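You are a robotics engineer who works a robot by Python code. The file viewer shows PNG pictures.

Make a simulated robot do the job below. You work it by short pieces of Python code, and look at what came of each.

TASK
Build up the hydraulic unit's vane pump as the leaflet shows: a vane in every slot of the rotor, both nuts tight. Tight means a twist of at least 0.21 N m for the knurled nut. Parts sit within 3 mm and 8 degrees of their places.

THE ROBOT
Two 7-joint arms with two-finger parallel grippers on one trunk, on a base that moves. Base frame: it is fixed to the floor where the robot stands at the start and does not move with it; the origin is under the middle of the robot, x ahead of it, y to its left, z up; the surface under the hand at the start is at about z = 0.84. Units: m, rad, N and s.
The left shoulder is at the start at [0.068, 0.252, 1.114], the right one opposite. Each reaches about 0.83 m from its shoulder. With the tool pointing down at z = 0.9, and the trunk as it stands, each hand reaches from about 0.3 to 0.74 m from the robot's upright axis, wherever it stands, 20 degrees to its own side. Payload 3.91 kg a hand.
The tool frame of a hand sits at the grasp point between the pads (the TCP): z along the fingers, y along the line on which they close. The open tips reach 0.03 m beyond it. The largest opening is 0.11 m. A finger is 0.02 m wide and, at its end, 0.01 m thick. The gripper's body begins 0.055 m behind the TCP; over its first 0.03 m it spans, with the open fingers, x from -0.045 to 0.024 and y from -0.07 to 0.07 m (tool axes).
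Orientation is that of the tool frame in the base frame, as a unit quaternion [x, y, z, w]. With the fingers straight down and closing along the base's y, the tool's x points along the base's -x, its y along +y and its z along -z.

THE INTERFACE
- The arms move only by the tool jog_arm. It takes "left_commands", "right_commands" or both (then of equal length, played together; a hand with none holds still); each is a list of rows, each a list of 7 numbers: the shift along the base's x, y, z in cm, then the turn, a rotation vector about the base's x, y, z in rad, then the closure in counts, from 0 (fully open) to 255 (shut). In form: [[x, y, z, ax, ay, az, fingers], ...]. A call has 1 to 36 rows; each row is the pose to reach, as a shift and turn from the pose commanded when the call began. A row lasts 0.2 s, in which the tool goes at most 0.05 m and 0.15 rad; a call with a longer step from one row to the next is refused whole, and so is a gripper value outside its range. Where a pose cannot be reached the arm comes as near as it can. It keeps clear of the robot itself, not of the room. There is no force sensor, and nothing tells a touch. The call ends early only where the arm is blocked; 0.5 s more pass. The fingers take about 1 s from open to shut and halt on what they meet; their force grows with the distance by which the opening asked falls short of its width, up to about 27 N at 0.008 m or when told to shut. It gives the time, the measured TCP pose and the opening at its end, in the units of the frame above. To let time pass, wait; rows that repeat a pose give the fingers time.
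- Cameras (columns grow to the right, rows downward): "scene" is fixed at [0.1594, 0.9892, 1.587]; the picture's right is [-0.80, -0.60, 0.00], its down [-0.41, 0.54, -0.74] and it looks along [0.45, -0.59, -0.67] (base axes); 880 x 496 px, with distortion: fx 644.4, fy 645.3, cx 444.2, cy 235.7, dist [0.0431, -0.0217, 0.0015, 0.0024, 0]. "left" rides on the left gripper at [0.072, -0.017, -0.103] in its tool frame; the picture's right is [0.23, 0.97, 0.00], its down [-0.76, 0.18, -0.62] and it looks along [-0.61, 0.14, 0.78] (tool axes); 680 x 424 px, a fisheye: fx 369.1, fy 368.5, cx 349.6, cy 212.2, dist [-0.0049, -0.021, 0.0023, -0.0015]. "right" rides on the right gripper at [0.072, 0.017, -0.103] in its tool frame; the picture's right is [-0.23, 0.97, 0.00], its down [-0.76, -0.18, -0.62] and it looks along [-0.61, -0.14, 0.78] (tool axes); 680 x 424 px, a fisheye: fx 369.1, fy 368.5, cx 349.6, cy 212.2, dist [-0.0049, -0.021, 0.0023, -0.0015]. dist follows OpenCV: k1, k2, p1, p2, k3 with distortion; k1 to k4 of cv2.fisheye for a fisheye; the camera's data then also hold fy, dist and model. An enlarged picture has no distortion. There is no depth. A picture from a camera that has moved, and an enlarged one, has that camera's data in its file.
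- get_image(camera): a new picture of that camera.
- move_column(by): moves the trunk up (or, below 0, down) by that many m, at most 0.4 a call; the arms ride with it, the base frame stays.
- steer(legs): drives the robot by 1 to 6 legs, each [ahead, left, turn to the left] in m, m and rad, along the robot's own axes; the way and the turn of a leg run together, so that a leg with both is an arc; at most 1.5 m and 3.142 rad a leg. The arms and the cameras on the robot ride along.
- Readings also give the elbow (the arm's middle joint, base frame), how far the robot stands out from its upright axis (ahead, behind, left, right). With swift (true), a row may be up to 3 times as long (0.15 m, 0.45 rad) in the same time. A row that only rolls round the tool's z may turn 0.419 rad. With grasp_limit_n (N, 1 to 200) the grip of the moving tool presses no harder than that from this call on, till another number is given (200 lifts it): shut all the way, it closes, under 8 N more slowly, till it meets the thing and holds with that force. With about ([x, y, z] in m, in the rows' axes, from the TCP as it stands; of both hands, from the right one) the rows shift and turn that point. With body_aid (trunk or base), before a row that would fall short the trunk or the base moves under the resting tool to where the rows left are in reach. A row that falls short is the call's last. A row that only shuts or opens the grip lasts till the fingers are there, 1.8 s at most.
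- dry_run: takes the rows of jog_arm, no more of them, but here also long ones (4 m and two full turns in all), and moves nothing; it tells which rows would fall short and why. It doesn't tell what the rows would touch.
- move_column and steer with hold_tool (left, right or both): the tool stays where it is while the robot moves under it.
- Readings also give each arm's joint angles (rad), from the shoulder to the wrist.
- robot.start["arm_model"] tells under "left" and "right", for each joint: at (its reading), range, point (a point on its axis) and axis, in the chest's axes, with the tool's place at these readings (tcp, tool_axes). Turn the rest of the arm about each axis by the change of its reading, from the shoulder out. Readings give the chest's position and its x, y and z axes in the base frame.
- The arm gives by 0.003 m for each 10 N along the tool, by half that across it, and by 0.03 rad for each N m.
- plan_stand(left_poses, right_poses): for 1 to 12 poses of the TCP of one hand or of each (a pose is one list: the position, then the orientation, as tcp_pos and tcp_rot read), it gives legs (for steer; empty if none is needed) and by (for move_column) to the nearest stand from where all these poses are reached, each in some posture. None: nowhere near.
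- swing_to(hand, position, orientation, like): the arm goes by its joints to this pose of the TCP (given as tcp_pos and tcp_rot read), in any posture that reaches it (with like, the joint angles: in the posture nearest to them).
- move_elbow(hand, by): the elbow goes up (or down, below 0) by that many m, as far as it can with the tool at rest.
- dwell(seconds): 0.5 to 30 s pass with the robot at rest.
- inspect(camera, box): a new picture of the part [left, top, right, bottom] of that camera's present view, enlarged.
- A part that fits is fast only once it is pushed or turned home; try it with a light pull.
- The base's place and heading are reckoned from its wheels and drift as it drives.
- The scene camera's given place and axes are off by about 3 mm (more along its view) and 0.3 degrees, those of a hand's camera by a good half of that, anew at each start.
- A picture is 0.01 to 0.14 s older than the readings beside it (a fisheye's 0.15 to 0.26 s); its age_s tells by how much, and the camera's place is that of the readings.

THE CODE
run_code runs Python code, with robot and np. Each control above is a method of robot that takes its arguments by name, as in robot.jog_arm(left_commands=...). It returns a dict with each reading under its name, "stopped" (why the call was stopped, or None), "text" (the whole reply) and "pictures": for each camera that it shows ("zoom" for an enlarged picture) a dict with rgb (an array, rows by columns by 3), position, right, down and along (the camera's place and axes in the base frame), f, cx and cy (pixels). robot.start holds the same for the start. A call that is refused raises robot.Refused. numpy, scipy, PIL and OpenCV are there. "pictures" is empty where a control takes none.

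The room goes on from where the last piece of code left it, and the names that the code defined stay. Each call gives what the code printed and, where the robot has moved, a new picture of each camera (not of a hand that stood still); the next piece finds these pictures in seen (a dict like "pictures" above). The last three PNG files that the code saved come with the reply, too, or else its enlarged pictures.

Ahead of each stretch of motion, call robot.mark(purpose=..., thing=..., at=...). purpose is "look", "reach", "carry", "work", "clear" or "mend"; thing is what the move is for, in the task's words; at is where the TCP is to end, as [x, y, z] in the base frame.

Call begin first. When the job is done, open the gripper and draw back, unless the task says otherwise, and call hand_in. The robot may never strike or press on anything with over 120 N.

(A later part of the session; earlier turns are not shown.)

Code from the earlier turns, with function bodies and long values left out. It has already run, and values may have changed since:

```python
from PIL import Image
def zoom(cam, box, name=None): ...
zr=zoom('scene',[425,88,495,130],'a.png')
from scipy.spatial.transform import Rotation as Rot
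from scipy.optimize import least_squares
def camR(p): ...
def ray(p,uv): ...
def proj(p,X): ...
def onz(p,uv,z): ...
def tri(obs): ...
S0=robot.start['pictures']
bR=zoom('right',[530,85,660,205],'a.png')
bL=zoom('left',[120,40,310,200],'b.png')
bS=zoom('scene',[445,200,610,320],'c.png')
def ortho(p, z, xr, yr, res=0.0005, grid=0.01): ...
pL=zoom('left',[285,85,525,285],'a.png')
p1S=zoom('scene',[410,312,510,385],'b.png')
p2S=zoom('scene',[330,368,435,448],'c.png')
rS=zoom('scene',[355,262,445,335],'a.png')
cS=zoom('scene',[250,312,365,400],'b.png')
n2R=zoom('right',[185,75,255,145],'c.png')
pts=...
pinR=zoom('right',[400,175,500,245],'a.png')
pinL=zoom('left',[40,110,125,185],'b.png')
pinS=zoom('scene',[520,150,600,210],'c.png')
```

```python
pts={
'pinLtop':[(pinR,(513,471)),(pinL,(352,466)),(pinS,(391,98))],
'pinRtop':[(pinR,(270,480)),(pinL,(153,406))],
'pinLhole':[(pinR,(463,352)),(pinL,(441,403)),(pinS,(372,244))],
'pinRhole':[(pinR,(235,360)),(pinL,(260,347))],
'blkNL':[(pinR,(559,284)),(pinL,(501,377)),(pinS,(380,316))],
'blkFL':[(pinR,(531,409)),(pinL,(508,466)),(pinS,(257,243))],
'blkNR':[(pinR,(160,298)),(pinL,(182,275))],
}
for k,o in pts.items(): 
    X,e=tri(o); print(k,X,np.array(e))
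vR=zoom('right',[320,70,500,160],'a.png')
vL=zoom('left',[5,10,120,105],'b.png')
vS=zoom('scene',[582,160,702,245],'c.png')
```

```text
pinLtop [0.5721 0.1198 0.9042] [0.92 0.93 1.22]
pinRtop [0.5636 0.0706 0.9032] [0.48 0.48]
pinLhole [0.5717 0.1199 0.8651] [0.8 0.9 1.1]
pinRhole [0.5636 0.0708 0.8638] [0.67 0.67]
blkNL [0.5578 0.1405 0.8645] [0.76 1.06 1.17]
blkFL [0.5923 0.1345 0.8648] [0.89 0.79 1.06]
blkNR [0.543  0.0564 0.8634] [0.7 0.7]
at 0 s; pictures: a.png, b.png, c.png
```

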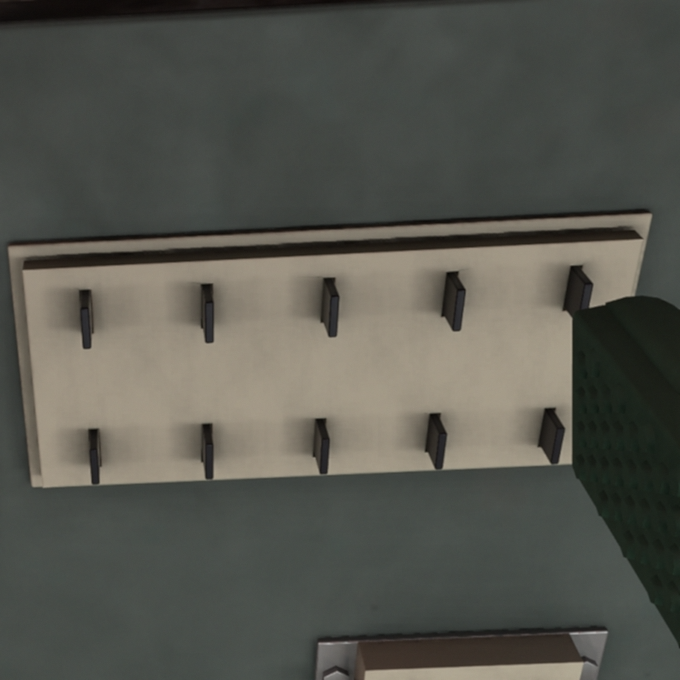

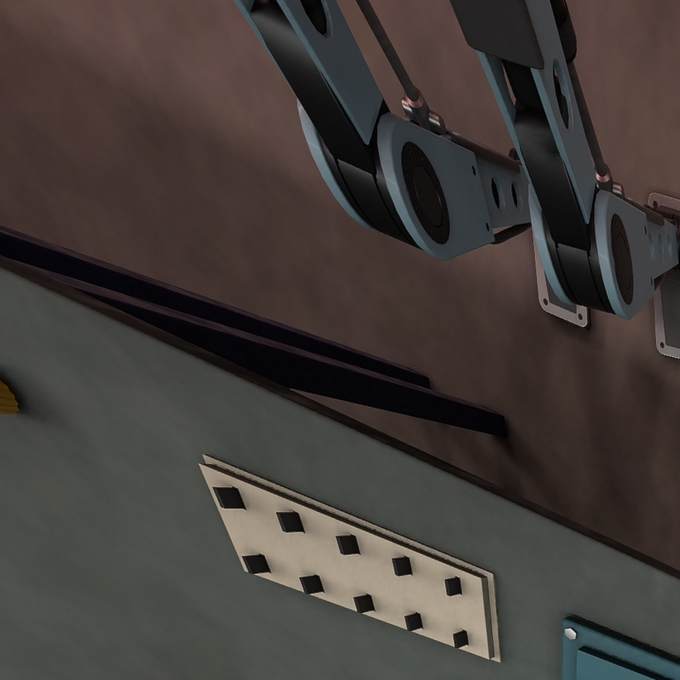

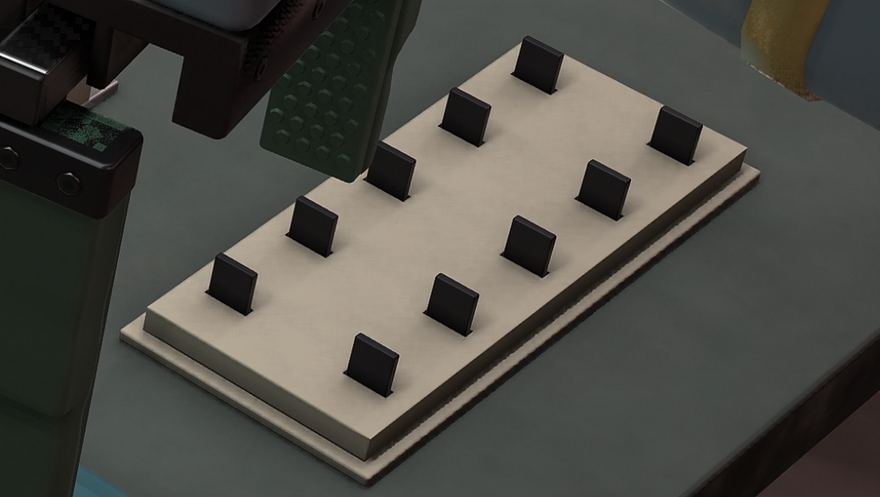

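```python
vz=zoom('scene',[615,205,655,235],'a.png')
pts={
'n0':[(vR,(86,326)),(vS,(683,116))],
'n1':[(vR,(209,321)),(vS,(611,169))],
'n2':[(vR,(334,315)),(vS,(536,225))],
'n3':[(vR,(461,309)),(vS,(459,283))],
'f0':[(vR,(95,464)),(vS,(544,46))],
'f1':[(vR,(209,459)),(vS,(471,97))],
'f2':[(vR,(324,454)),(vS,(397,151))],
'f3':[(vR,(441,449)),(vS,(319,206))],
'f4':[(vR,(559,444)),(vS,(238,263))],
'rackNR':[(vR,(23,269)),(vS,(747,149))],
'rackNL':[(vR,(643,238)),(vS,(370,440))],
'plateNL':[(vR,(652,213)),(vS,(368,481))],
}
for k,o in pts.items(): 
    X,e=tri(o); print(k,X,np.array(e))
for z in (0.862,0.865):
    q=onz(zr,[(256,205),(590,205),(422,203)],z); print(q,np.linalg.norm(q[0]-q[1]))
im=ortho(zr,0.864,(0.82,0.90),(-0.03,0.05),0.0001)
print(onz(zr,[(422,203)],0.864))
shS=zoom('scene',[510,220,548,260],'c.png')
c=onz(zr,[(422,203)],0.864)[0]
Image.fromarray(ortho(zr,0.864,(c[0]-.035,c[0]+.035),(c[1]-.035,c[1]+.035),0.0001)).save('b.png')
```

```text
n0 [ 0.3784 -0.0178  0.87  ] [0.98 0.98]
n1 [0.3857 0.0209 0.87  ] [0.96 0.96]
n2 [0.3928 0.0602 0.8699] [0.99 0.99]
n3 [0.3998 0.0998 0.8702] [0.91 0.91]
f0 [ 0.4276 -0.0266  0.8694] [1.24 1.24]
f1 [0.4348 0.0122 0.8693] [1.32 1.32]
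f2 [0.4417 0.0512 0.8691] [1.11 1.11]
f3 [0.4488 0.0906 0.8693] [1.1 1.1]
f4 [0.4559 0.1301 0.8695] [1.1 1.1]
rackNR [ 0.3608 -0.0348  0.8551] [0.69 0.69]
rackNL [0.3962 0.1608 0.8543] [0.67 0.67]
plateNL [0.3923 0.1666 0.8449] [0.46 0.46]
[[ 0.8885  0.0268  0.862 ]
 [ 0.8404 -0.0097  0.862 ]
 [ 0.865   0.0081  0.862 ]] 0.06035450501920139
[[ 0.8855  0.0307  0.865 ]
 [ 0.8376 -0.0056  0.865 ]
 [ 0.8621  0.0121  0.865 ]] 0.06010476223981169
[[0.863  0.0108 0.864 ]]
at 0 s; pictures: a.png, c.png, b.png
```

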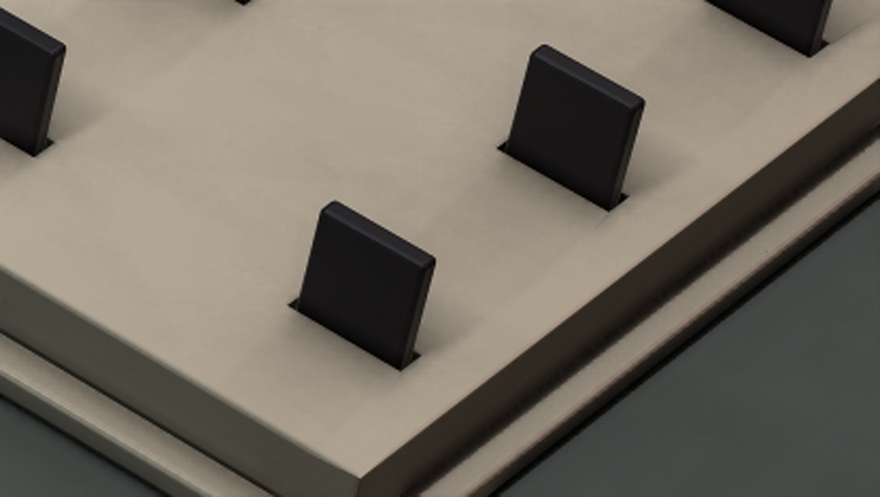

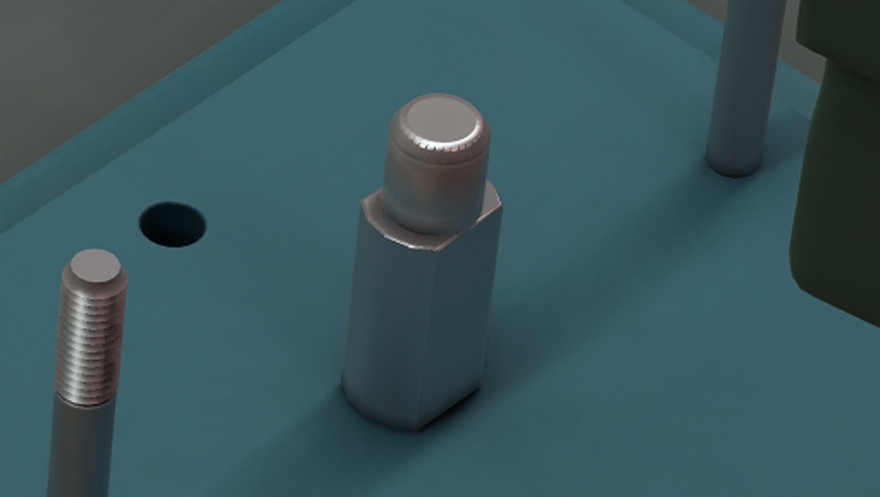

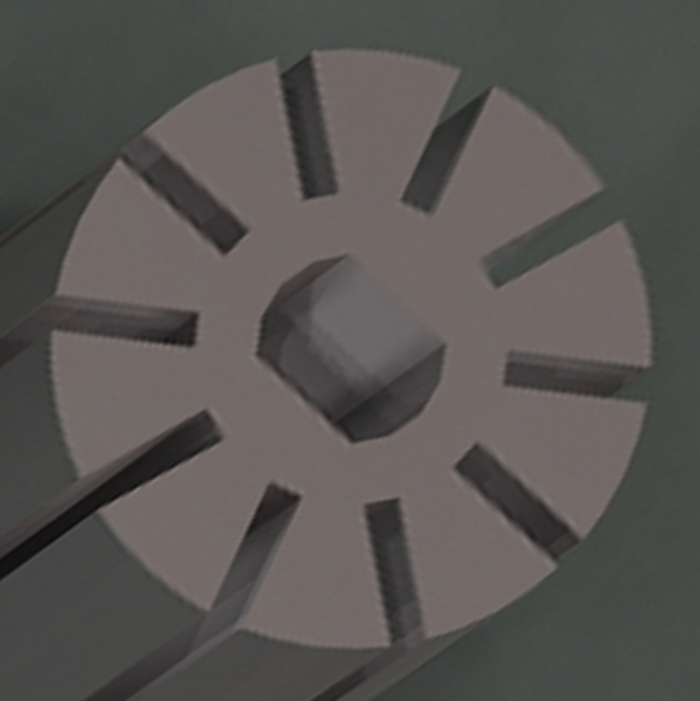

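```python
n1S=zoom('scene',[305,268,345,300],'a.png')
print('nut1',onz(n1S,[(440,200)],0.856))
print('nut2',onz(n2R,[(351,347)],0.856))
def Rdown(yaw,tilt=0):
    # yaw 0: closing along y, camera towards the robot ; tilt>0: fingers lean forward
    return Rot.from_euler('z',yaw)*Rot.from_euler('y',-tilt)*Rot.from_quat([0,1,0,0])
def pose(p,yaw,tilt=0): return list(map(float,p))+list(map(float,Rdown(np.radians(yaw),np.radians(tilt)).as_quat()))
def ps(**k):
    r=robot.plan_stand(**k); print(r['text']); return r
ps(right_poses=[pose([0.863,0.011,0.875],0)])
ps(left_poses=[pose([0.863,0.011,0.875],-33)])
ps(left_poses=[pose([0.64,0.665,0.90],0),pose([0.72,0.56,0.875],0)])
ps(left_poses=[pose([0.863,0.011,0.875],-43),pose([0.505,0.314,0.92],-10),pose([0.64,0.665,0.90],0),pose([0.72,0.56,0.875],0),pose([0.378,-0.018,0.89],-10)])
r=robot.dry_run(right_commands=[[56.3,0.4,-28,0,0,0,0]]); print(r['text'])
r=robot.dry_run(left_commands=[[29,19.6,-26,0,0,0,0]]); print(r['text'])
print(onz(vL,[(503,430),(430,385)],0.0))
```

```text
nut1 [[0.7285 0.5467 0.856 ]]
nut2 [[ 0.3472 -0.1668  0.856 ]]
legs: [[0.225, 0.3, 0.0], [0.0, 0.0, 0.262]]
by: 0.0
legs: [[0.15, 0.0, 0.0], [0.0, 0.0, -1.047]]
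by: 0.1
legs: [[0.225, 0.075, 0.0]]
by: 0.0
legs: [[0.075, 0.225, 0.0], [0.0, 0.0, -1.047]]
by: -0.2
right hand would fall short: row 1 (row 1: the arm would meet the robot's body; short by 0.237 m and 0.0 rad; no clear posture reaches the last pose from here; it does with the base 0.3 m ahead and 0.0 to the left; with body_aid the robot looks for a place from which the rows are in reach)
left hand would fall short: row 1 (row 1: the arm is stretched; short by 0.078 m and 0.0 rad; no clear posture reaches the last pose from here; it does with the base 0.2 m ahead and 0.0 to the left; with body_aid the robot looks for a place from which the rows are in reach)
[[ 0.3021 -0.2964  0.    ]
 [ 0.2615 -0.4372  0.    ]]
at 0 s; pictures: scene, a.png
```

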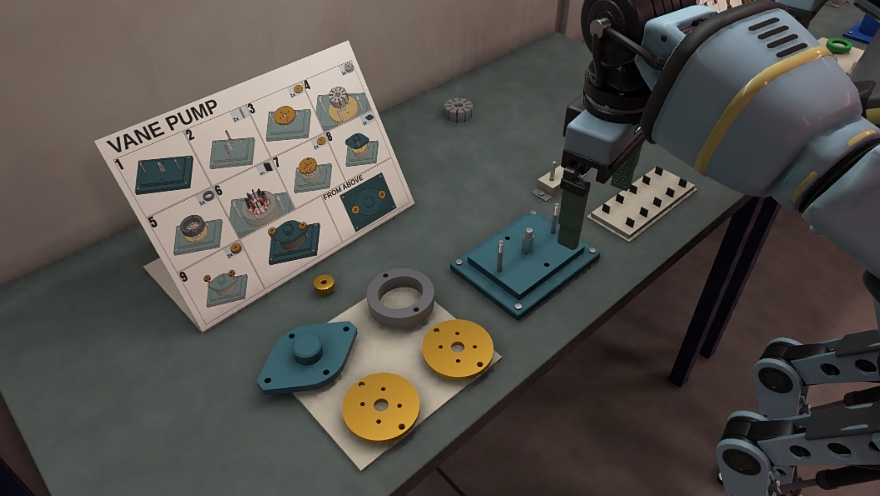

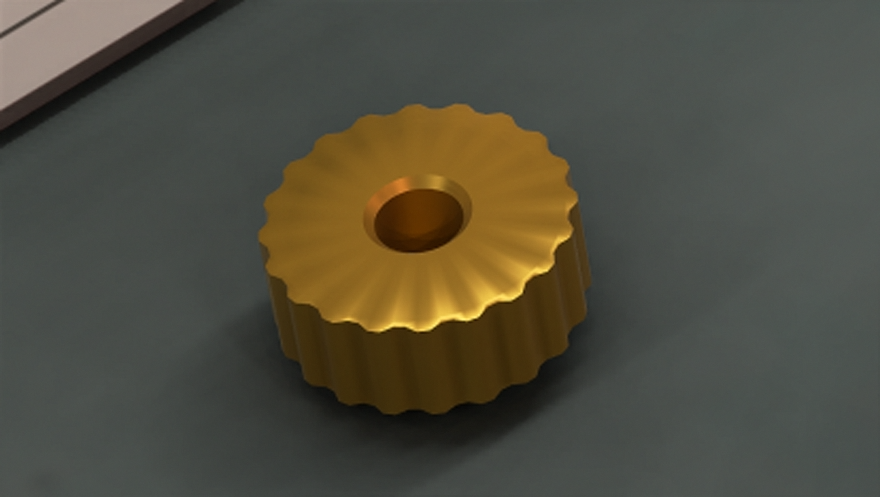

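```python
g1=zoom('scene',[640,150,880,496],'a.png')
g2=zoom('left',[100,0,400,120],'b.png')
g3=zoom('right',[300,0,680,110],'c.png')
```

```text
at 0 s; pictures: a.png, b.png, c.png
```

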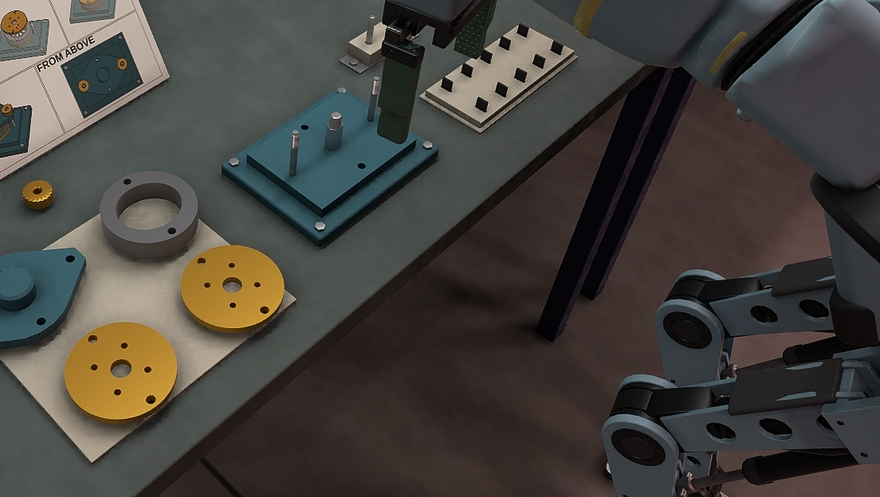

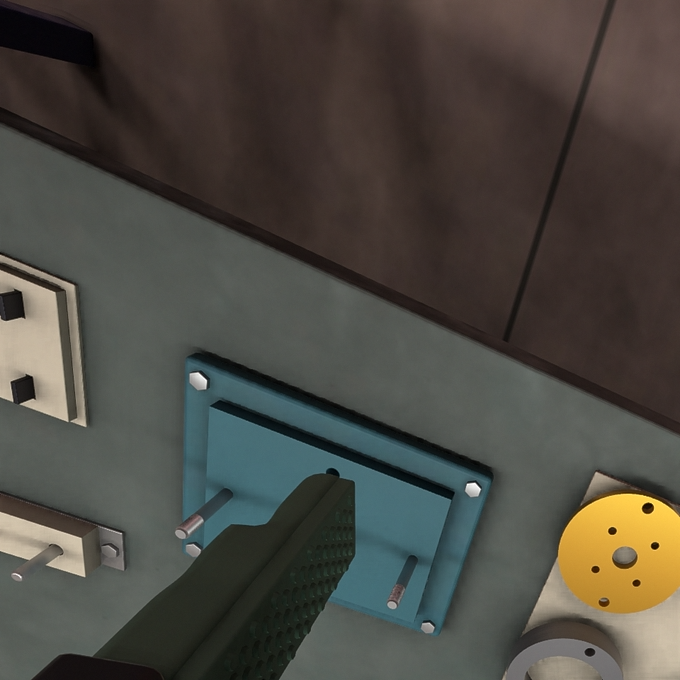

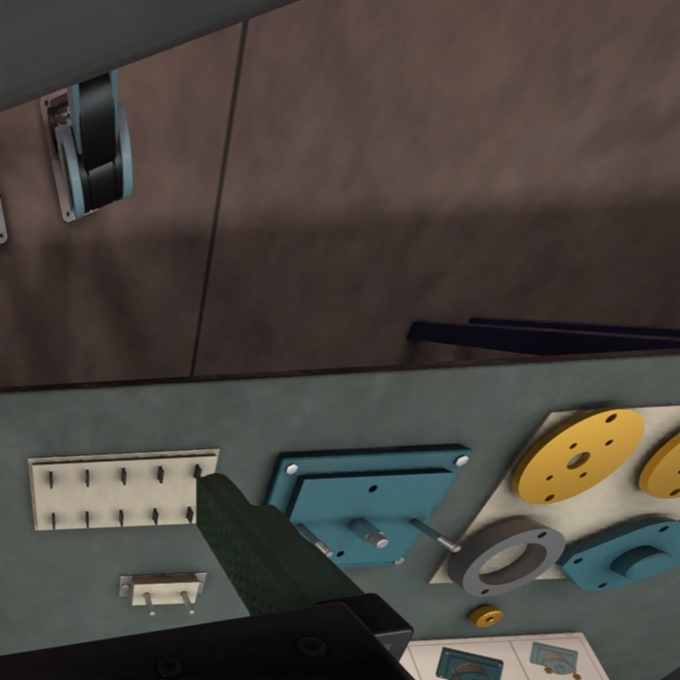

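```python
for h in ('left','right'):
    tp=np.array(robot.start[h+'_tcp_pos']); Rt=Rot.from_quat(robot.start[h+'_tcp_rot']); p=S0[h]
    print(h,repr(robot.start[h+'_tcp_pos']),repr(robot.start[h+'_tcp_rot']),Rt.inv().apply(p['position']-tp))
    print(Rt.as_matrix().T@camR(p))
r=robot.get_image(camera='left'); print(r['text']); print({k:v for k,v in r.items() if k not in('text','pictures')})
from scipy.ndimage import map_coordinates, gaussian_filter, gaussian_filter1d
def gray(p,ch=None):
    im=p['rgb'].astype(float)
    return im.mean(2) if ch is None else im@np.array(ch,float)
def fit_circle(p,c,r,w=0.0012,pol=1,ch=None,arc=None,n=90,it=2,fixr=False,ret=False):
    # horizontal circle at height c[2]; pol=+1: brighter outside, -1: darker outside, 0: either
    g=gaussian_filter(gray(p,ch),0.7); c=np.array(c,float)
    for k in range(it):
        a=np.linspace(0,2*np.pi,n,endpoint=False) if arc is None else np.concatenate([np.radians(np.linspace(a0,a1,n)) for a0,a1 in arc])
        rs=np.linspace(r-w,r+w,61)
        P=c+np.stack([np.cos(a)[:,None]*rs,np.sin(a)[:,None]*rs,0*a[:,None]*rs],-1)
        uv=proj(p,P.reshape(-1,3))
        ok=((uv[:,0]>1)&(uv[:,1]>1)&(uv[:,0]<g.shape[1]-2)&(uv[:,1]<g.shape[0]-2)).reshape(len(a),-1).all(1)
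        v=map_coordinates(g,[uv[:,1],uv[:,0]],order=3,mode='nearest').reshape(len(a),-1)
        d=gaussian_filter1d(v,1.5,axis=1,order=1); d=d*pol if pol else np.abs(d)
        j=np.clip(d.argmax(1),1,59); i=np.arange(len(a))
        den=d[i,j-1]-2*d[i,j]+d[i,j+1]; off=np.clip(0.5*(d[i,j-1]-d[i,j+1])/np.where(np.abs(den)<1e-9,-1e-9,den),-1,1)
        rr=rs[j]+off*(rs[1]-rs[0]); Q=(c[:2]+np.stack([np.cos(a)*rr,np.sin(a)*rr],1))[ok]
        f=lambda x:(np.linalg.norm(Q-x[:2],axis=1)-(r if fixr else x[2]))*1000
        s=least_squares(f,[c[0],c[1],r],loss='cauchy',f_scale=0.08,x_scale=1e-3)
        c[:2]=s.x[:2]; r=r if fixr else s.x[2]; w=max(w*0.6,0.0006)
    e=np.median(np.abs(s.fun))
    return (c,r,e,Q) if ret else (c,r,e)
for nm,p,uv in [('N',bS,(520,268)),('F',bS,(357,157)),('N',bR,(305,321)),('F',bR,(220,492))]:
    print(nm,fit_circle(p,onz(p,[uv],0.871)[0],0.0042))
for nm,p,uv,z,r0 in [('p1 out',p1S,(424,238),0.8637,0.05),('p1 c',p1S,(424,238),0.8637,0.0095),('p1N',p1S,(576,356),0.8637,0.0044),('p2 out',p2S,(430,230),0.8637,0.05),('p2 c',p2S,(430,230),0.8637,0.0095),('ring',rS,(442,203),0.8795,0.05),('rN',rS,(549,323),0.8795,0.0044),('cN',cS,(544,340),0.867,0.0044),('cR',cS,(658,96),0.867,0.0044),('boss',cS,(435,190),0.883,0.019),('nut',n1S,(418,213),0.856,0.016),('nuth',n1S,(418,213),0.856,0.0055)]:
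    print(nm,fit_circle(p,onz(p,[uv],z)[0],r0,w=0.002,pol=0))
```

```text
left [0.3501, 0.4691, 1.1608] [-0.001, 1.0, 0.0, 0.0] [ 0.0724 -0.0166 -0.106 ]
[[ 0.2267 -0.7606 -0.6083]
 [ 0.974   0.1775  0.141 ]
 [ 0.0007 -0.6245  0.7811]]
right [0.2997, 0.0068, 1.1561] [0.0, 1.0, 0.0, -0.001] [ 0.0737  0.0168 -0.1028]
[[-0.2257 -0.7599 -0.6096]
 [ 0.9742 -0.1769 -0.1403]
 [-0.0012 -0.6255  0.7802]]
taken
{'stopped': None, 'taken': ''}
N (array([0.4647, 0.3207, 0.871 ]), np.float64(0.004394335962694524), np.float64(0.01934703722156813))
F (array([0.5473, 0.306 , 0.871 ]), np.float64(0.00438199087242797), np.float64(0.021111658794923868))
N (array([0.4632, 0.3215, 0.871 ]), np.float64(0.004283563691465286), np.float64(0.03015181385586374))
F (array([0.5455, 0.3066, 0.871 ]), np.float64(0.004244725004516352), np.float64(0.03979513769337148))
p1 out (array([0.4841, 0.5299, 0.8637]), np.float64(0.049918799249526115), np.float64(0.027924122725373618))
p1 c (array([0.4841, 0.5299, 0.8637]), np.float64(0.009522581504113236), np.float64(0.02275981280007791))
p1N (array([0.4425, 0.5353, 0.8637]), np.float64(0.004344472698644582), np.float64(0.008943535048533662))
p2 out (array([0.5081, 0.6646, 0.8637]), np.float64(0.04987817567238002), np.float64(0.02405172616931281))
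p2 c (array([0.5081, 0.6646, 0.8637]), np.float64(0.009515783426372392), np.float64(0.01899162518154314))
ring (array([0.6048, 0.5097, 0.8795]), np.float64(0.04988030340241161), np.float64(0.031604265010927446))
rN (array([0.5648, 0.522 , 0.8795]), np.float64(0.004338998318753539), np.float64(0.011605165088662394))
cN (array([0.5987, 0.6728, 0.867 ]), np.float64(0.004336706740848862), np.float64(0.011153063907141155))
cR (array([0.6287, 0.6024, 0.867 ]), np.float64(0.004529738339434004), np.float64(0.012861761390070212))
boss (array([0.6407, 0.6649, 0.883 ]), np.float64(0.019976061013342216), np.float64(0.044938890967821665))
nut (array([0.7286, 0.55  , 0.856 ]), np.float64(0.015618183950650177), np.float64(0.29535615944600685))
nuth (array([0.7282, 0.5501, 0.856 ]), np.float64(0.004512814512878486), np.float64(0.019691772534737636))
at 0 s; pictures: none, as the robot has not moved
```

```python
from scipy.spatial.transform import Slerp
ST=dict(robot.start)
CMD={h:[np.array(ST[h+'_tcp_pos'],float),Rot.from_quat(ST[h+'_tcp_rot']),0.0] for h in('left','right')}
def meas(h): return np.array(ST[h+'_tcp_pos'],float),Rot.from_quat(ST[h+'_tcp_rot'])
def cnt(w): return float(np.clip(255*(1-w/0.11),0,255))
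def RD(yaw,tilt=0): return Rdown(np.radians(yaw),np.radians(tilt))
def ypr(R):
    M=R.as_matrix(); yaw=np.degrees(np.arctan2(-M[1,0],-M[0,0]))
    return round(yaw,2),np.round(np.degrees(M[:2,2]),2)
def upd(r):
    for k,v in r.items():
        if k not in('pictures',): ST[k]=v
def plan(h,wps,smooth=0.5):
    # wps: dicts p,R,g,v,w,(t) in commanded coordinates
    p0,R0,g0=CMD[h]; T=[0.];P=[p0];RV=[R0];G=[g0]
    for w in wps:
        p=np.array(w.get('p',P[-1]),float);R=w.get('R',RV[-1]);g=w.get('g',G[-1])
        d=max(np.linalg.norm(p-P[-1])/w.get('v',0.2),(R*RV[-1].inv()).magnitude()/w.get('w',0.65),w.get('t',0.01))
        T.append(T[-1]+d);P.append(p);RV.append(R);G.append(g)
    n=int(np.ceil((T[-1]+smooth)/0.2-1e-6)); T=np.array(T)*(n*0.2-smooth)/T[-1]
    sl=Slerp(T,Rot.concatenate(RV)); P=np.array(P); rows=[]
    for i in range(1,n+1):
        ts=np.clip(i*0.2-np.linspace(0,smooth,21),0,T[-1]); wt=np.hanning(23)[1:-1]+0.3; wt/=wt.sum()
        if i==n: ts[:]=T[-1]
        p=np.array([np.interp(ts,T,P[:,k])@wt for k in range(3)]); R=sl(ts).mean(weights=wt); g=np.interp(ts,T,G)@wt
        rows.append([p,R,float(np.clip(g,0,255))])
    return rows
def torows(h,rows):
    p0,R0,_=CMD[h]
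    return [list(map(float,(p-p0)*100))+list(map(float,(R*R0.inv()).as_rotvec()))+[float(g)] for p,R,g in rows]
LOG=[]
def show(h):
    p,R=meas(h)
    print(h,'t',ST['t'],'pos',p,'ypr',*ypr(R),'w',ST[h+'_gripper_width'],'| meas-cmd mm',np.round((p-CMD[h][0])*1000,2),'deg',np.round(np.degrees((R*CMD[h][1].inv()).as_rotvec()),2),'q',np.round(ST[h+'_joint angles'],2),'stopped',ST['stopped'])
def play(rowsd,**kw):
    n=max(len(r) for r in rowsd.values())
    rowsd={h:r+[r[-1]]*(n-len(r)) for h,r in rowsd.items()}
    for i in range(0,n,36):
        r=robot.jog_arm(**{h+'_commands':torows(h,rr[i:i+36]) for h,rr in rowsd.items()},**kw); upd(r)
        for h,rr in rowsd.items():
            CMD[h]=list(rr[i:i+36][-1]); LOG.append((h,CMD[h][0].copy(),CMD[h][1],*meas(h)))
        if r['stopped']: print('STOPPED',r['text']); break
    for h in rowsd: show(h)
    return r
def go(h,*wps,smooth=0.5,**kw): return play({h:plan(h,wps,smooth)},**kw)
def dry(h,*wps):
    print(robot.dry_run(**{h+'_commands':torows(h,plan(h,wps))[:36]})['text'])
def Z(cam,box,name=None):
    p=zoom(cam,[float(b) for b in box],name); p['cam']=cam
    if cam!='scene': p['tcp']=meas(cam)
    return p
for p,c in [(bR,'right'),(pinR,'right'),(vR,'right'),(n2R,'right'),(bL,'left'),(pL,'left'),(pinL,'left'),(vL,'left')]: p['cam']=c; p['tcp']=meas(c)
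for p in (bS,p1S,p2S,rS,cS,pinS,vS,zr,shS,n1S,vz): p['cam']='scene'
dry('left',dict(p=[0.48,0.30,1.03],R=RD(-10)),dict(p=[0.572,0.12,0.96]),dict(p=[0.572,0.12,0.905]),dict(p=[0.5636,0.0706,0.905]))
robot.mark(purpose='reach',thing='first dowel pin',at=[0.572,0.12,0.908])
r=go('left',dict(p=[0.48,0.30,1.03],R=RD(-10)))
print(r['text']); print(r['pictures'].keys())
```

```text
left hand would fall short: row 12, 13, 14, 15, 16, 17 (row 12: joint 2 at its end (1 is at the shoulder); short by 0.011 m and 0.0 rad; another posture of the arm reaches the last pose; with body_aid the robot looks for a place from which the rows are in reach)
left t 2.3 pos [0.4798 0.299  1.0305] ypr -9.87 [-0.01 -0.11] w 0.1099 | meas-cmd mm [-0.2 -1.   0.5] deg [-0.11  0.01  0.13] q [-0.13  2.37  0.63  1.87  2.14 -1.25  0.52] stopped None
t: 2.3
left_tcp_pos: [0.4798, 0.299, 1.0305]
left_tcp_rot: [0.086, 0.996, -0.001, 0.0]
left_gripper_width: 0.1099
left_joint angles: [-0.134, 2.372, 0.628, 1.873, 2.136, -1.25, 0.525]
left_elbow: [0.2376, 0.4703, 1.3018]
right_tcp_pos: [0.2998, 0.0069, 1.156]
right_tcp_rot: [0.0, 1.0, 0.0, -0.001]
right_gripper_width: 0.1101
right_joint angles: [2.368, 0.119, -1.086, 1.92, -1.086, 1.927, -1.176]
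right_elbow: [0.385, -0.2637, 1.2252]
left joints allow a turn about the tool's z of: [3.665, -2.618]
trunk travel left (down, up): [-0.378, 0.136]
robot x, y, heading: [0.0035, 0.0006, 0.002]
stands out: [0.532, 0.298, 0.553, 0.336]
chest position: [0.0509, 0.0014, 1.1238]
chest axes: [[0.8773, 0.0, -0.48], [0.0, 1.0, -0.0001], [0.48, 0.0001, 0.8773]]
dict_keys([])
at 2 s; pictures: scene, left
```

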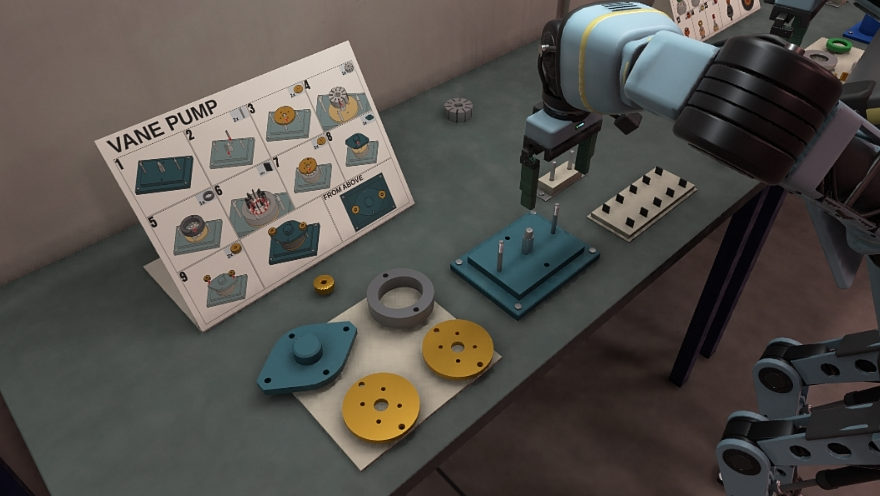

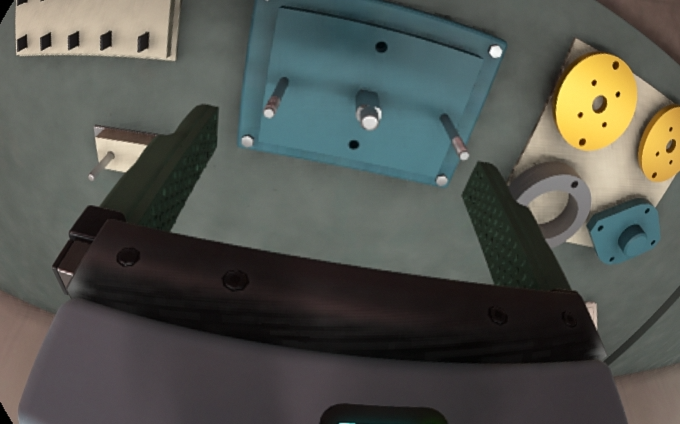

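```python
bL2=Z('left',[255,10,485,190],'a.png')
pL2=Z('left',[500,40,680,260],'b.png')
bS2=Z('scene',[445,195,610,320],'c.png')
tp,Rt=meas('left'); print(Rt.inv().apply(bL2['position']-tp)); print(Rt.as_matrix().T@camR(bL2))
AM=robot.start['arm_model']
def fk(h,q,chest=None):
    m=AM[h]; R=np.eye(3); t=np.zeros(3); pts=[]
    for i in range(7):
        a=np.array(m['axis'][i]); a=a/np.linalg.norm(a); p=np.array(m['point'][i])
        pts.append(R@p+t)
        Ri=Rot.from_rotvec(a*(q[i]-m['at'][i])).as_matrix()
        t=R@(p-Ri@p)+t; R=R@Ri
    tcp=R@np.array(m['tcp'])+t; Rt=R@np.array(m['tool_axes']).T
    cp,cR=chest if chest is not None else (np.array(ST['chest position']),np.array(ST['chest axes']).T)
    return cR@tcp+cp,cR@Rt,np.array(pts)@cR.T+cp
for h in('left','right'):
    a,b,c=fk(h,ST[h+'_joint angles']); print(a,meas(h)[0],c[3],ST[h+'_elbow']); print(b)
def ik(h,p,R,q0,chest=None,wreg=1e-3,qref=None,margin=0.03):
    rg=np.array(AM[h]['range']); qref=np.array(q0 if qref is None else qref)
    def f(q):
        a,b,_=fk(h,q,chest)
        return np.r_[(a-p),0.2*Rot.from_matrix(b@R.as_matrix().T).as_rotvec(),wreg*(q-qref)]
    s=least_squares(f,np.clip(q0,rg[:,0]+margin+1e-4,rg[:,1]-margin-1e-4),bounds=(rg[:,0]+margin,rg[:,1]-margin))
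    return s.x,np.linalg.norm(s.fun[:6])
def iks(h,p,R,chest=None,n=30,seed=0):
    rg=np.array(AM[h]['range']); rs=np.random.RandomState(seed); out=[]
    for i in range(n):
        q,e=ik(h,np.array(p),R,rs.uniform(rg[:,0],rg[:,1]),chest,wreg=1e-4)
        if e<1e-3: out.append((q,fk(h,q,chest)[2][3],np.minimum(q-rg[:,0],rg[:,1]-q).min()))
    out.sort(key=lambda o:o[1][2]); return out
for q,e,m in iks('left',[0.5636,0.0706,0.91],RD(-10),n=40): print(np.round(q,2),e,round(m,2))
```

```text
[ 0.0731 -0.017  -0.1041]
[[ 0.2266 -0.7621 -0.6065]
 [ 0.974   0.1765  0.1422]
 [-0.0014 -0.6229  0.7823]]
[0.4803 0.301  1.0303] [0.4798 0.299  1.0305] [0.237  0.4723 1.3021] [0.2376, 0.4703, 1.3018]
[[-0.9852  0.172  -0.0009]
 [ 0.1719  0.9851 -0.0006]
 [ 0.0008 -0.0007 -1.0001]]
[0.2995 0.0079 1.1551] [0.2998 0.0069 1.156 ] [ 0.3834 -0.2637  1.2251] [0.385, -0.2637, 1.2252]
[[-1.0001  0.002  -0.0011]
 [ 0.002   1.     -0.0009]
 [ 0.0011 -0.0008 -1.0001]]
[ 1.64  0.19 -0.94  1.4  -2.12  1.98 -2.36] [0.3774 0.2923 0.9929] 0.03
[ 1.64  0.19 -0.94  1.4  -2.12  1.98 -2.36] [0.3774 0.2923 0.9929] 0.03
[ 1.64  0.19 -0.94  1.4  -2.12  1.98 -2.36] [0.3774 0.2923 0.9929] 0.03
[ 1.64  0.19 -0.95  1.4   1.02 -1.98  0.79] [0.3774 0.2924 0.993 ] 0.03
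[ 1.64  0.19 -0.95  1.4   1.02 -1.98  0.79] [0.3774 0.2924 0.993 ] 0.03
[ 1.64  0.19 -0.95  1.4   1.02 -1.98  0.79] [0.3774 0.2924 0.993 ] 0.03
[ 1.77  0.26 -1.15  1.4   1.21 -1.84  0.86] [0.3858 0.3123 1.0275] 0.16
[ 1.79  0.27 -1.19  1.4   1.24 -1.82  0.86] [0.387  0.3151 1.0342] 0.19
[ 1.88  0.3  -1.32  1.4  -1.79  1.73 -2.25] [0.3906 0.3229 1.0587] 0.28
[ 2.07  0.32 -1.61  1.4  -1.56  1.53 -2.23] [0.3941 0.3283 1.1129] 0.48
[ 2.29  0.27 -1.95  1.4  -1.3   1.3  -2.26] [0.3911 0.3153 1.1752] 0.61
[ 2.32  0.26 -2.    1.4  -1.25  1.26 -2.27] [0.39   0.3116 1.1841] 0.56
[ 2.42  0.2  -2.16  1.4   2.03 -1.16  0.82] [0.3852 0.2966 1.2114] 0.41
[ 2.62  0.01 -2.54  1.4  -0.66  0.92 -2.54] [0.3657 0.2395 1.2662] 0.03
at 2 s; pictures: a.png, b.png, c.png
```

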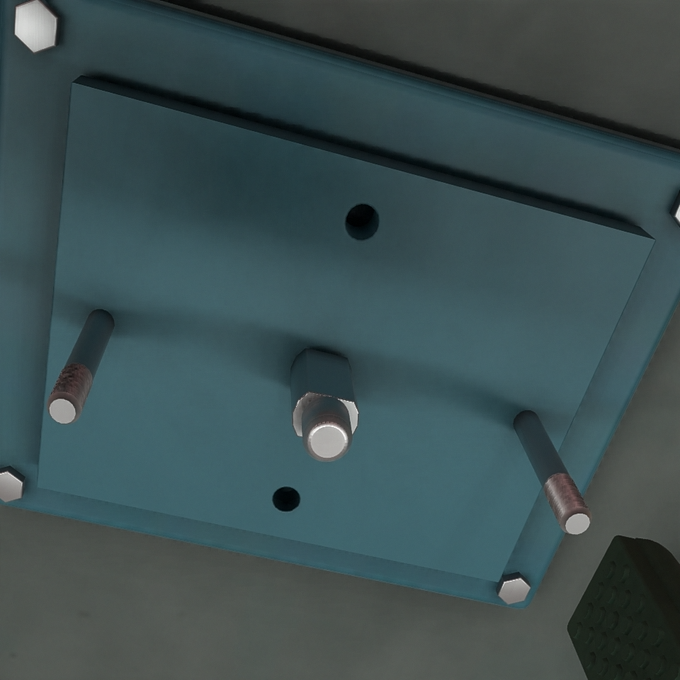

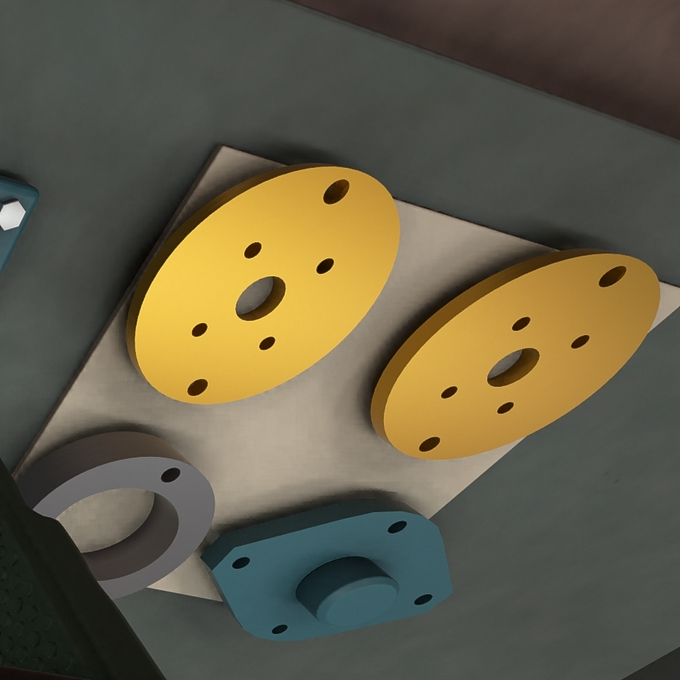

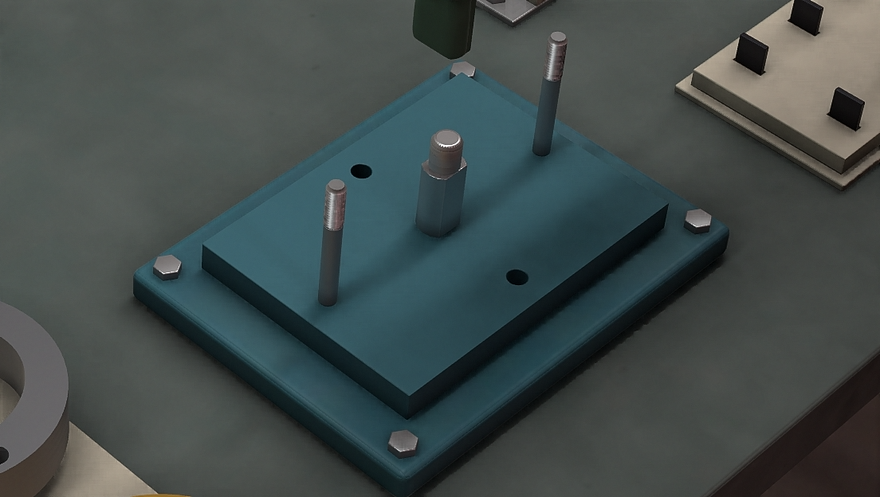

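```python
CH0=(np.array(ST['chest position']),np.array(ST['chest axes']).T); B0=np.array(ST['robot x, y, heading'])
def chest_at(x,y,hd):
    Rz=Rot.from_euler('z',np.radians(hd)).as_matrix()
    return (Rz@(CH0[0]-np.r_[B0[:2],0])+[x,y,0],Rz@CH0[1])
def best(h,p,R,q0,chest):
    rg=np.array(AM[h]['range']); mid=rg.mean(1); half=(rg[:,1]-rg[:,0])/2
    def f(q):
        a,b,_=fk(h,q,chest)
        return np.r_[(a-p),0.2*Rot.from_matrix(b@R.as_matrix().T).as_rotvec(),4e-3*((q-mid)/half)**3]
    s=least_squares(f,np.array(q0),bounds=(rg[:,0],rg[:,1]),max_nfev=60)
    q=s.x; return q,np.linalg.norm(s.fun[:6]),np.minimum(q-rg[:,0],rg[:,1]-q).min()
qL=ST['left_joint angles']; qR=ST['right_joint angles']
U=np.array([np.cos(np.radians(-10)),np.sin(np.radians(-10)),0]); V=np.array([-U[1],U[0],0])
TL={'pump':([0.505,0.314,0.91],-10),'pumphi':([0.505,0.314,0.99],-10),'p1':([0.484,0.53,0.885],-8),'p2':([0.508,0.665,0.885],-11),'ring':([0.604,0.51,0.89],-17),'cover':([0.64,0.665,0.90],-10),'nut1':([0.7285,0.55,0.875],-10),'studL':([0.5165,0.3775,0.95],-10)}
TR={'pump':([0.505,0.314,0.93],-10),'holeF':([0.5465,0.3068,0.92],-10),'pinL':([0.572,0.12,0.91],-10),'v0':([0.378,-0.018,0.89],-10),'v4':([0.407,0.139,0.89],-10),'nut2':([0.347,-0.167,0.875],-10),'studR':([0.494,0.252,0.95],-10)}
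for (u0,v0,hd) in [(0.0,0.25,-10),(0.0,0.30,-10),(0.03,0.27,-10),(0.02,0.22,0),(0.02,0.17,5)]:
    b=u0*U+v0*V; ch=chest_at(b[0],b[1],hd); print('stand',u0,v0,hd,b)
    for h,T,q0 in(('left',TL,qL),('right',TR,qR)):
        for k,(p,y) in T.items():
            q,e,m=best(h,np.array(p),RD(y),q0,ch); print('  ',h,k,np.round(q,2),round(e*1000,1),round(m,2))
```

```text
stand 0.0 0.25 -10 [0.0434 0.2462 0.    ]
   left pump [-0.76  2.52  1.15  2.02  1.71 -1.26  1.32] 0.1 0.05
   left pumphi [-0.61  2.51  1.23  2.    1.88 -1.37  1.27] 0.1 0.06
   left p1 [-0.24  1.99  0.46  2.22  1.63 -1.13  0.92] 0.0 0.29
   left p2 [ 0.05  1.55  0.34  1.98  1.51 -1.48  0.39] 0.1 0.53
   left ring [-0.58  2.2   0.79  1.76  1.8  -1.16  0.54] 0.1 0.36
   left cover [-0.49  2.06  0.63  1.44  1.91 -1.21  0.17] 0.0 0.5
   left nut1 [-0.87  2.41  0.97  1.06  1.94 -1.25  0.22] 0.1 0.15
   left studL [-0.58  2.35  1.05  2.06  1.81 -1.28  1.15] 0.1 0.21
   right pump [ 2.17 -0.2  -1.67  1.28 -1.44  1.48 -1.67] 0.1 0.2
   right holeF [ 2.13 -0.24 -1.67  1.09 -1.47  1.5  -1.82] 0.1 0.16
   right pinL [ 2.14  0.24 -1.71  1.42 -1.49  1.46 -1.98] 0.0 0.55
   right v0 [ 2.06  0.92 -1.68  2.3  -1.66  1.49 -1.75] 0.1 0.21
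   right v4 [ 2.14  0.38 -1.74  2.08 -1.59  1.41 -1.45] 0.0 0.43
   right nut2 [ 1.77  1.38 -1.41  2.27 -1.7   1.5  -2.26] 0.1 0.25
   right studR [ 2.23 -0.   -1.68  1.52 -1.4   1.47 -1.63] 0.1 0.4
stand 0.0 0.3 -10 [0.0521 0.2954 0.    ]
   left pump [-1.1   2.57  1.56  1.99  1.54 -1.52  1.41] 10.2 0.0
   left pumphi [-0.89  2.57  1.56  1.97  1.74 -1.56  1.39] 11.2 0.0
   left p1 [-0.4   2.09  0.64  2.27  1.61 -1.12  1.09] 0.1 0.25
   left p2 [ 0.11  1.85  0.1   2.09  1.65 -1.18  0.55] 0.0 0.42
   left ring [-0.64  2.28  0.88  1.8   1.78 -1.17  0.67] 0.1 0.29
   left cover [-0.5   2.1   0.67  1.56  1.87 -1.2   0.33] 0.0 0.47
   left nut1 [-0.87  2.45  1.01  1.14  1.9  -1.25  0.36] 0.1 0.11
   left studL [-0.66  2.47  1.16  2.03  1.8  -1.31  1.26] 0.1 0.09
   right pump [ 2.19 -0.04 -1.69  1.48 -1.44  1.46 -1.63] 0.1 0.36
   right holeF [ 2.15 -0.07 -1.69  1.3  -1.46  1.47 -1.77] 0.1 0.33
   right pinL [ 2.14  0.38 -1.71  1.51 -1.5   1.46 -2.01] 0.0 0.55
   right v0 [ 2.01  1.09 -1.62  2.32 -1.67  1.51 -1.91] 0.1 0.2
   right v4 [ 2.12  0.54 -1.74  2.17 -1.61  1.43 -1.51] 0.0 0.34
   right nut2 [ 1.59  1.49 -1.23  2.2  -1.69  1.48 -2.43] 0.0 0.32
   right studR [ 2.24  0.14 -1.68  1.67 -1.41  1.47 -1.63] 0.0 0.54
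stand 0.03 0.27 -10 [0.0764 0.2607 0.    ]
   left pump [-0.77  2.55  1.18  2.1   1.68 -1.26  1.45] 0.1 0.01
   left pumphi [-0.61  2.54  1.26  2.08  1.88 -1.36  1.38] 0.1 0.03
   left p1 [-0.21  1.98  0.43  2.35  1.58 -1.13  1.03] 0.1 0.17
   left p2 [ 0.54  1.84 -0.36  2.12  1.65 -1.16  0.46] 0.0 0.39
   left ring [-0.53  2.18  0.76  1.9   1.76 -1.15  0.65] 0.0 0.39
   left cover [-0.37  2.    0.54  1.62  1.85 -1.2   0.28] 0.0 0.56
   left nut1 [-0.79  2.35  0.91  1.28  1.91 -1.2   0.36] 0.1 0.22
   left studL [-0.58  2.37  1.08  2.16  1.8  -1.27  1.27] 0.1 0.19
   right pump [ 2.19 -0.13 -1.68  1.48 -1.44  1.46 -1.55] 0.1 0.27
   right holeF [ 2.15 -0.15 -1.68  1.32 -1.46  1.47 -1.69] 0.1 0.26
   right pinL [ 2.15  0.34 -1.72  1.6  -1.5   1.45 -1.89] 0.0 0.56
   right v0 [ 2.03  1.02 -1.66  2.42 -1.68  1.51 -1.74] 0.1 0.1
   right v4 [ 2.14  0.44 -1.75  2.21 -1.61  1.42 -1.37] 0.1 0.3
   right nut2 [ 1.53  1.5  -1.19  2.34 -1.71  1.48 -2.3 ] 0.1 0.17
   right studR [ 2.25  0.06 -1.67  1.69 -1.41  1.46 -1.53] 0.0 0.47
stand 0.02 0.22 0 [0.0579 0.2132 0.    ]
   left pump [-1.09  2.57  1.55  1.97  1.54 -1.52  1.22] 8.3 0.0
   left pumphi [-0.89  2.57  1.56  1.95  1.74 -1.56  1.2 ] 9.4 0.0
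   left p1 [-0.47  2.13  0.7   2.11  1.68 -1.12  0.8 ] 0.0 0.4
   left p2 [-0.29  1.97  0.47  1.84  1.76 -1.15  0.28] 0.0 0.6
   left ring [-0.73  2.37  0.96  1.62  1.81 -1.21  0.43] 0.1 0.2
   left cover [-0.71  2.27  0.86  1.25  1.94 -1.25  0.06] 0.1 0.3
   left nut1 [-1.14  2.57  1.55  0.9   1.56 -1.45  0.15] 8.5 0.0
   left studL [-0.67  2.48  1.16  1.97  1.8  -1.31  1.04] 0.1 0.08
   right pump [ 2.19 -0.06 -1.69  1.45 -1.44  1.46 -1.47] 0.1 0.34
   right holeF [ 2.15 -0.07 -1.69  1.3  -1.46  1.47 -1.61] 0.1 0.33
   right pinL [ 2.15  0.45 -1.71  1.66 -1.51  1.46 -1.76] 0.0 0.55
   right v0 [ 2.    1.08 -1.64  2.5  -1.69  1.52 -1.54] 0.2 0.01
   right v4 [ 2.13  0.48 -1.75  2.23 -1.62  1.42 -1.22] 0.1 0.28
   right nut2 [ 0.48  1.91 -0.36  2.49 -1.66  1.08 -2.09] 0.2 0.03
   right studR [ 2.24  0.13 -1.68  1.68 -1.41  1.46 -1.44] 0.0 0.53
stand 0.02 0.17 5 [0.0492 0.1639 0.    ]
   left pump [-1.09  2.57  1.55  1.9   1.54 -1.52  1.06] 6.5 0.0
   left pumphi [-0.9   2.57  1.56  1.89  1.73 -1.58  1.05] 7.8 0.0
   left p1 [-0.53  2.18  0.75  1.95  1.73 -1.13  0.61] 0.0 0.39
   left p2 [-0.48  2.08  0.63  1.63  1.84 -1.15  0.09] 0.0 0.49
   left ring [-0.8   2.44  1.03  1.44  1.83 -1.24  0.26] 0.1 0.13
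   left cover [-0.87  2.42  1.    0.92  1.96 -1.33 -0.15] 0.2 0.14
   left nut1 [-1.15  2.57  1.57  0.91  1.54 -1.36  0.07] 38.5 0.0
   left studL [-0.69  2.49  1.17  1.88  1.81 -1.33  0.87] 0.1 0.07
   right pump [ 2.18 -0.1  -1.68  1.33 -1.44  1.47 -1.46] 0.1 0.3
   right holeF [ 2.14 -0.11 -1.69  1.19 -1.46  1.48 -1.6 ] 0.1 0.3
   right pinL [ 2.15  0.43 -1.71  1.64 -1.51  1.45 -1.68] 0.0 0.55
   right v0 [ 2.03  0.99 -1.67  2.51 -1.69  1.51 -1.36] 2.6 0.0
   right v4 [ 2.14  0.42 -1.75  2.18 -1.61  1.41 -1.12] 0.0 0.34
   right nut2 [ 0.36  1.9  -0.24  2.51 -1.62  1.09 -1.95] 16.5 0.0
   right studR [ 2.24  0.1  -1.69  1.6  -1.41  1.47 -1.4 ] 0.0 0.5
at 2 s; pictures: none, as the robot has not moved
```

```python
q0=np.array(ST['left_joint angles']); tgt=np.array([0.572,0.12,1.03]); a0=meas('left')[0]
for q1 in (1.7,1.9,2.1,2.3,2.45):
    qs=np.array([q1,0.3,-1.0-(q1-1.7)*1.5,1.4,1.7,-1.5,0.8])
    q,e=ik('left',tgt,RD(-10),qs,wreg=1e-4)
    P=[];tl=[];E=[]
    for s in np.linspace(0,1,21):
        a,b,c=fk('left',q0+s*(q-q0)); P.append(a); tl.append(np.degrees(np.arccos(-b[2,2]))); E.append(c[3])
    P=np.array(P); d=(tgt-a0); t=np.clip((P-a0)@d/(d@d),0,1); dev=np.linalg.norm(P-a0-t[:,None]*d,axis=1)
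    print(np.round(q,2),e,'dev',dev.max().round(3),'at',P[dev.argmax()],'zmin',P[:,2].min().round(3),'tilt',max(tl).round(0),E[10])
```

```text
code19:8: RuntimeWarning: invalid value encountered in arccos
  a,b,c=fk('left',q0+s*(q-q0)); P.append(a); tl.append(np.degrees(np.arccos(-b[2,2]))); E.append(c[3])
[ 2.05  0.37 -1.21  1.38  1.48 -1.92  0.82] 2.6763966175970512e-08 dev 0.237 at [0.4324 0.5259 0.9802] zmin 0.913 tilt nan [0.1273 0.5778 1.0598]
[ 2.16  0.4  -1.38  1.38  1.61 -1.8   0.82] 1.9543307881275565e-08 dev 0.232 at [0.4316 0.5238 1.0008] zmin 0.917 tilt nan [0.1283 0.5784 1.0646]
[ 2.28  0.41 -1.57  1.38  1.74 -1.69  0.81] 9.287545122958275e-09 dev 0.226 at [0.4332 0.5181 0.9967] zmin 0.92 tilt nan [0.1307 0.5783 1.0669]
[ 2.4   0.4  -1.76  1.38  1.88 -1.57  0.78] 1.2259289385147468e-08 dev 0.22 at [0.4351 0.5112 0.9911] zmin 0.921 tilt nan [0.1347 0.5775 1.0665]
[ 2.48  0.38 -1.89  1.38  1.98 -1.49  0.75] 1.9338685698747856e-08 dev 0.215 at [0.4367 0.5053 0.9863] zmin 0.921 tilt nan [0.1387 0.5763 1.0648]
at 2 s; pictures: none, as the robot has not moved
```

```python
def swing(h,p,R,like):
    r=robot.swing_to(hand=h,position=list(map(float,p)),orientation=list(map(float,R.as_quat())),like=list(map(float,like))); upd(r)
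    CMD[h][0]=np.array(p,float); CMD[h][1]=R; show(h); return r
robot.mark(purpose='reach',thing='first dowel pin',at=[0.572,0.12,0.908])
try:
    r=swing('left',[0.572,0.12,1.03],RD(-10),[2.35,0.4,-1.7,1.38,1.83,-1.6,0.8]); print(r['text'])
except robot.Refused as e: print('refused',e)
```

```text
left t 8.3 pos [0.5731 0.1197 1.0312] ypr -9.87 [-0.02 -0.23] w 0.1099 | meas-cmd mm [ 1.1 -0.3  1.2] deg [-0.23  0.02  0.13] q [ 2.37  0.41 -1.69  1.38  1.84 -1.61  0.79] stopped None
t: 8.3
left_tcp_pos: [0.5731, 0.1197, 1.0312]
left_tcp_rot: [0.086, 0.996, -0.002, 0.0]
left_gripper_width: 0.1099
left_joint angles: [2.367, 0.407, -1.691, 1.382, 1.836, -1.614, 0.792]
left_elbow: [0.3741, 0.357, 1.2008]
right_tcp_pos: [0.2997, 0.0069, 1.1563]
right_tcp_rot: [0.0, 1.0, 0.0, 0.0]
right_gripper_width: 0.1101
right_joint angles: [2.382, 0.117, -1.082, 1.913, -1.079, 1.929, -1.178]
right_elbow: [0.3833, -0.2641, 1.2252]
trunk travel left (down, up): [-0.378, 0.136]
robot x, y, heading: [0.0035, 0.0006, 0.002]
stands out: [0.624, 0.299, 0.428, 0.336]
chest position: [0.0518, 0.0005, 1.1206]
chest axes: [[0.8752, 0.0, -0.4838], [0.0, 1.0, -0.0001], [0.4838, 0.0001, 0.8752]]
at 8 s; pictures: scene, left
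```

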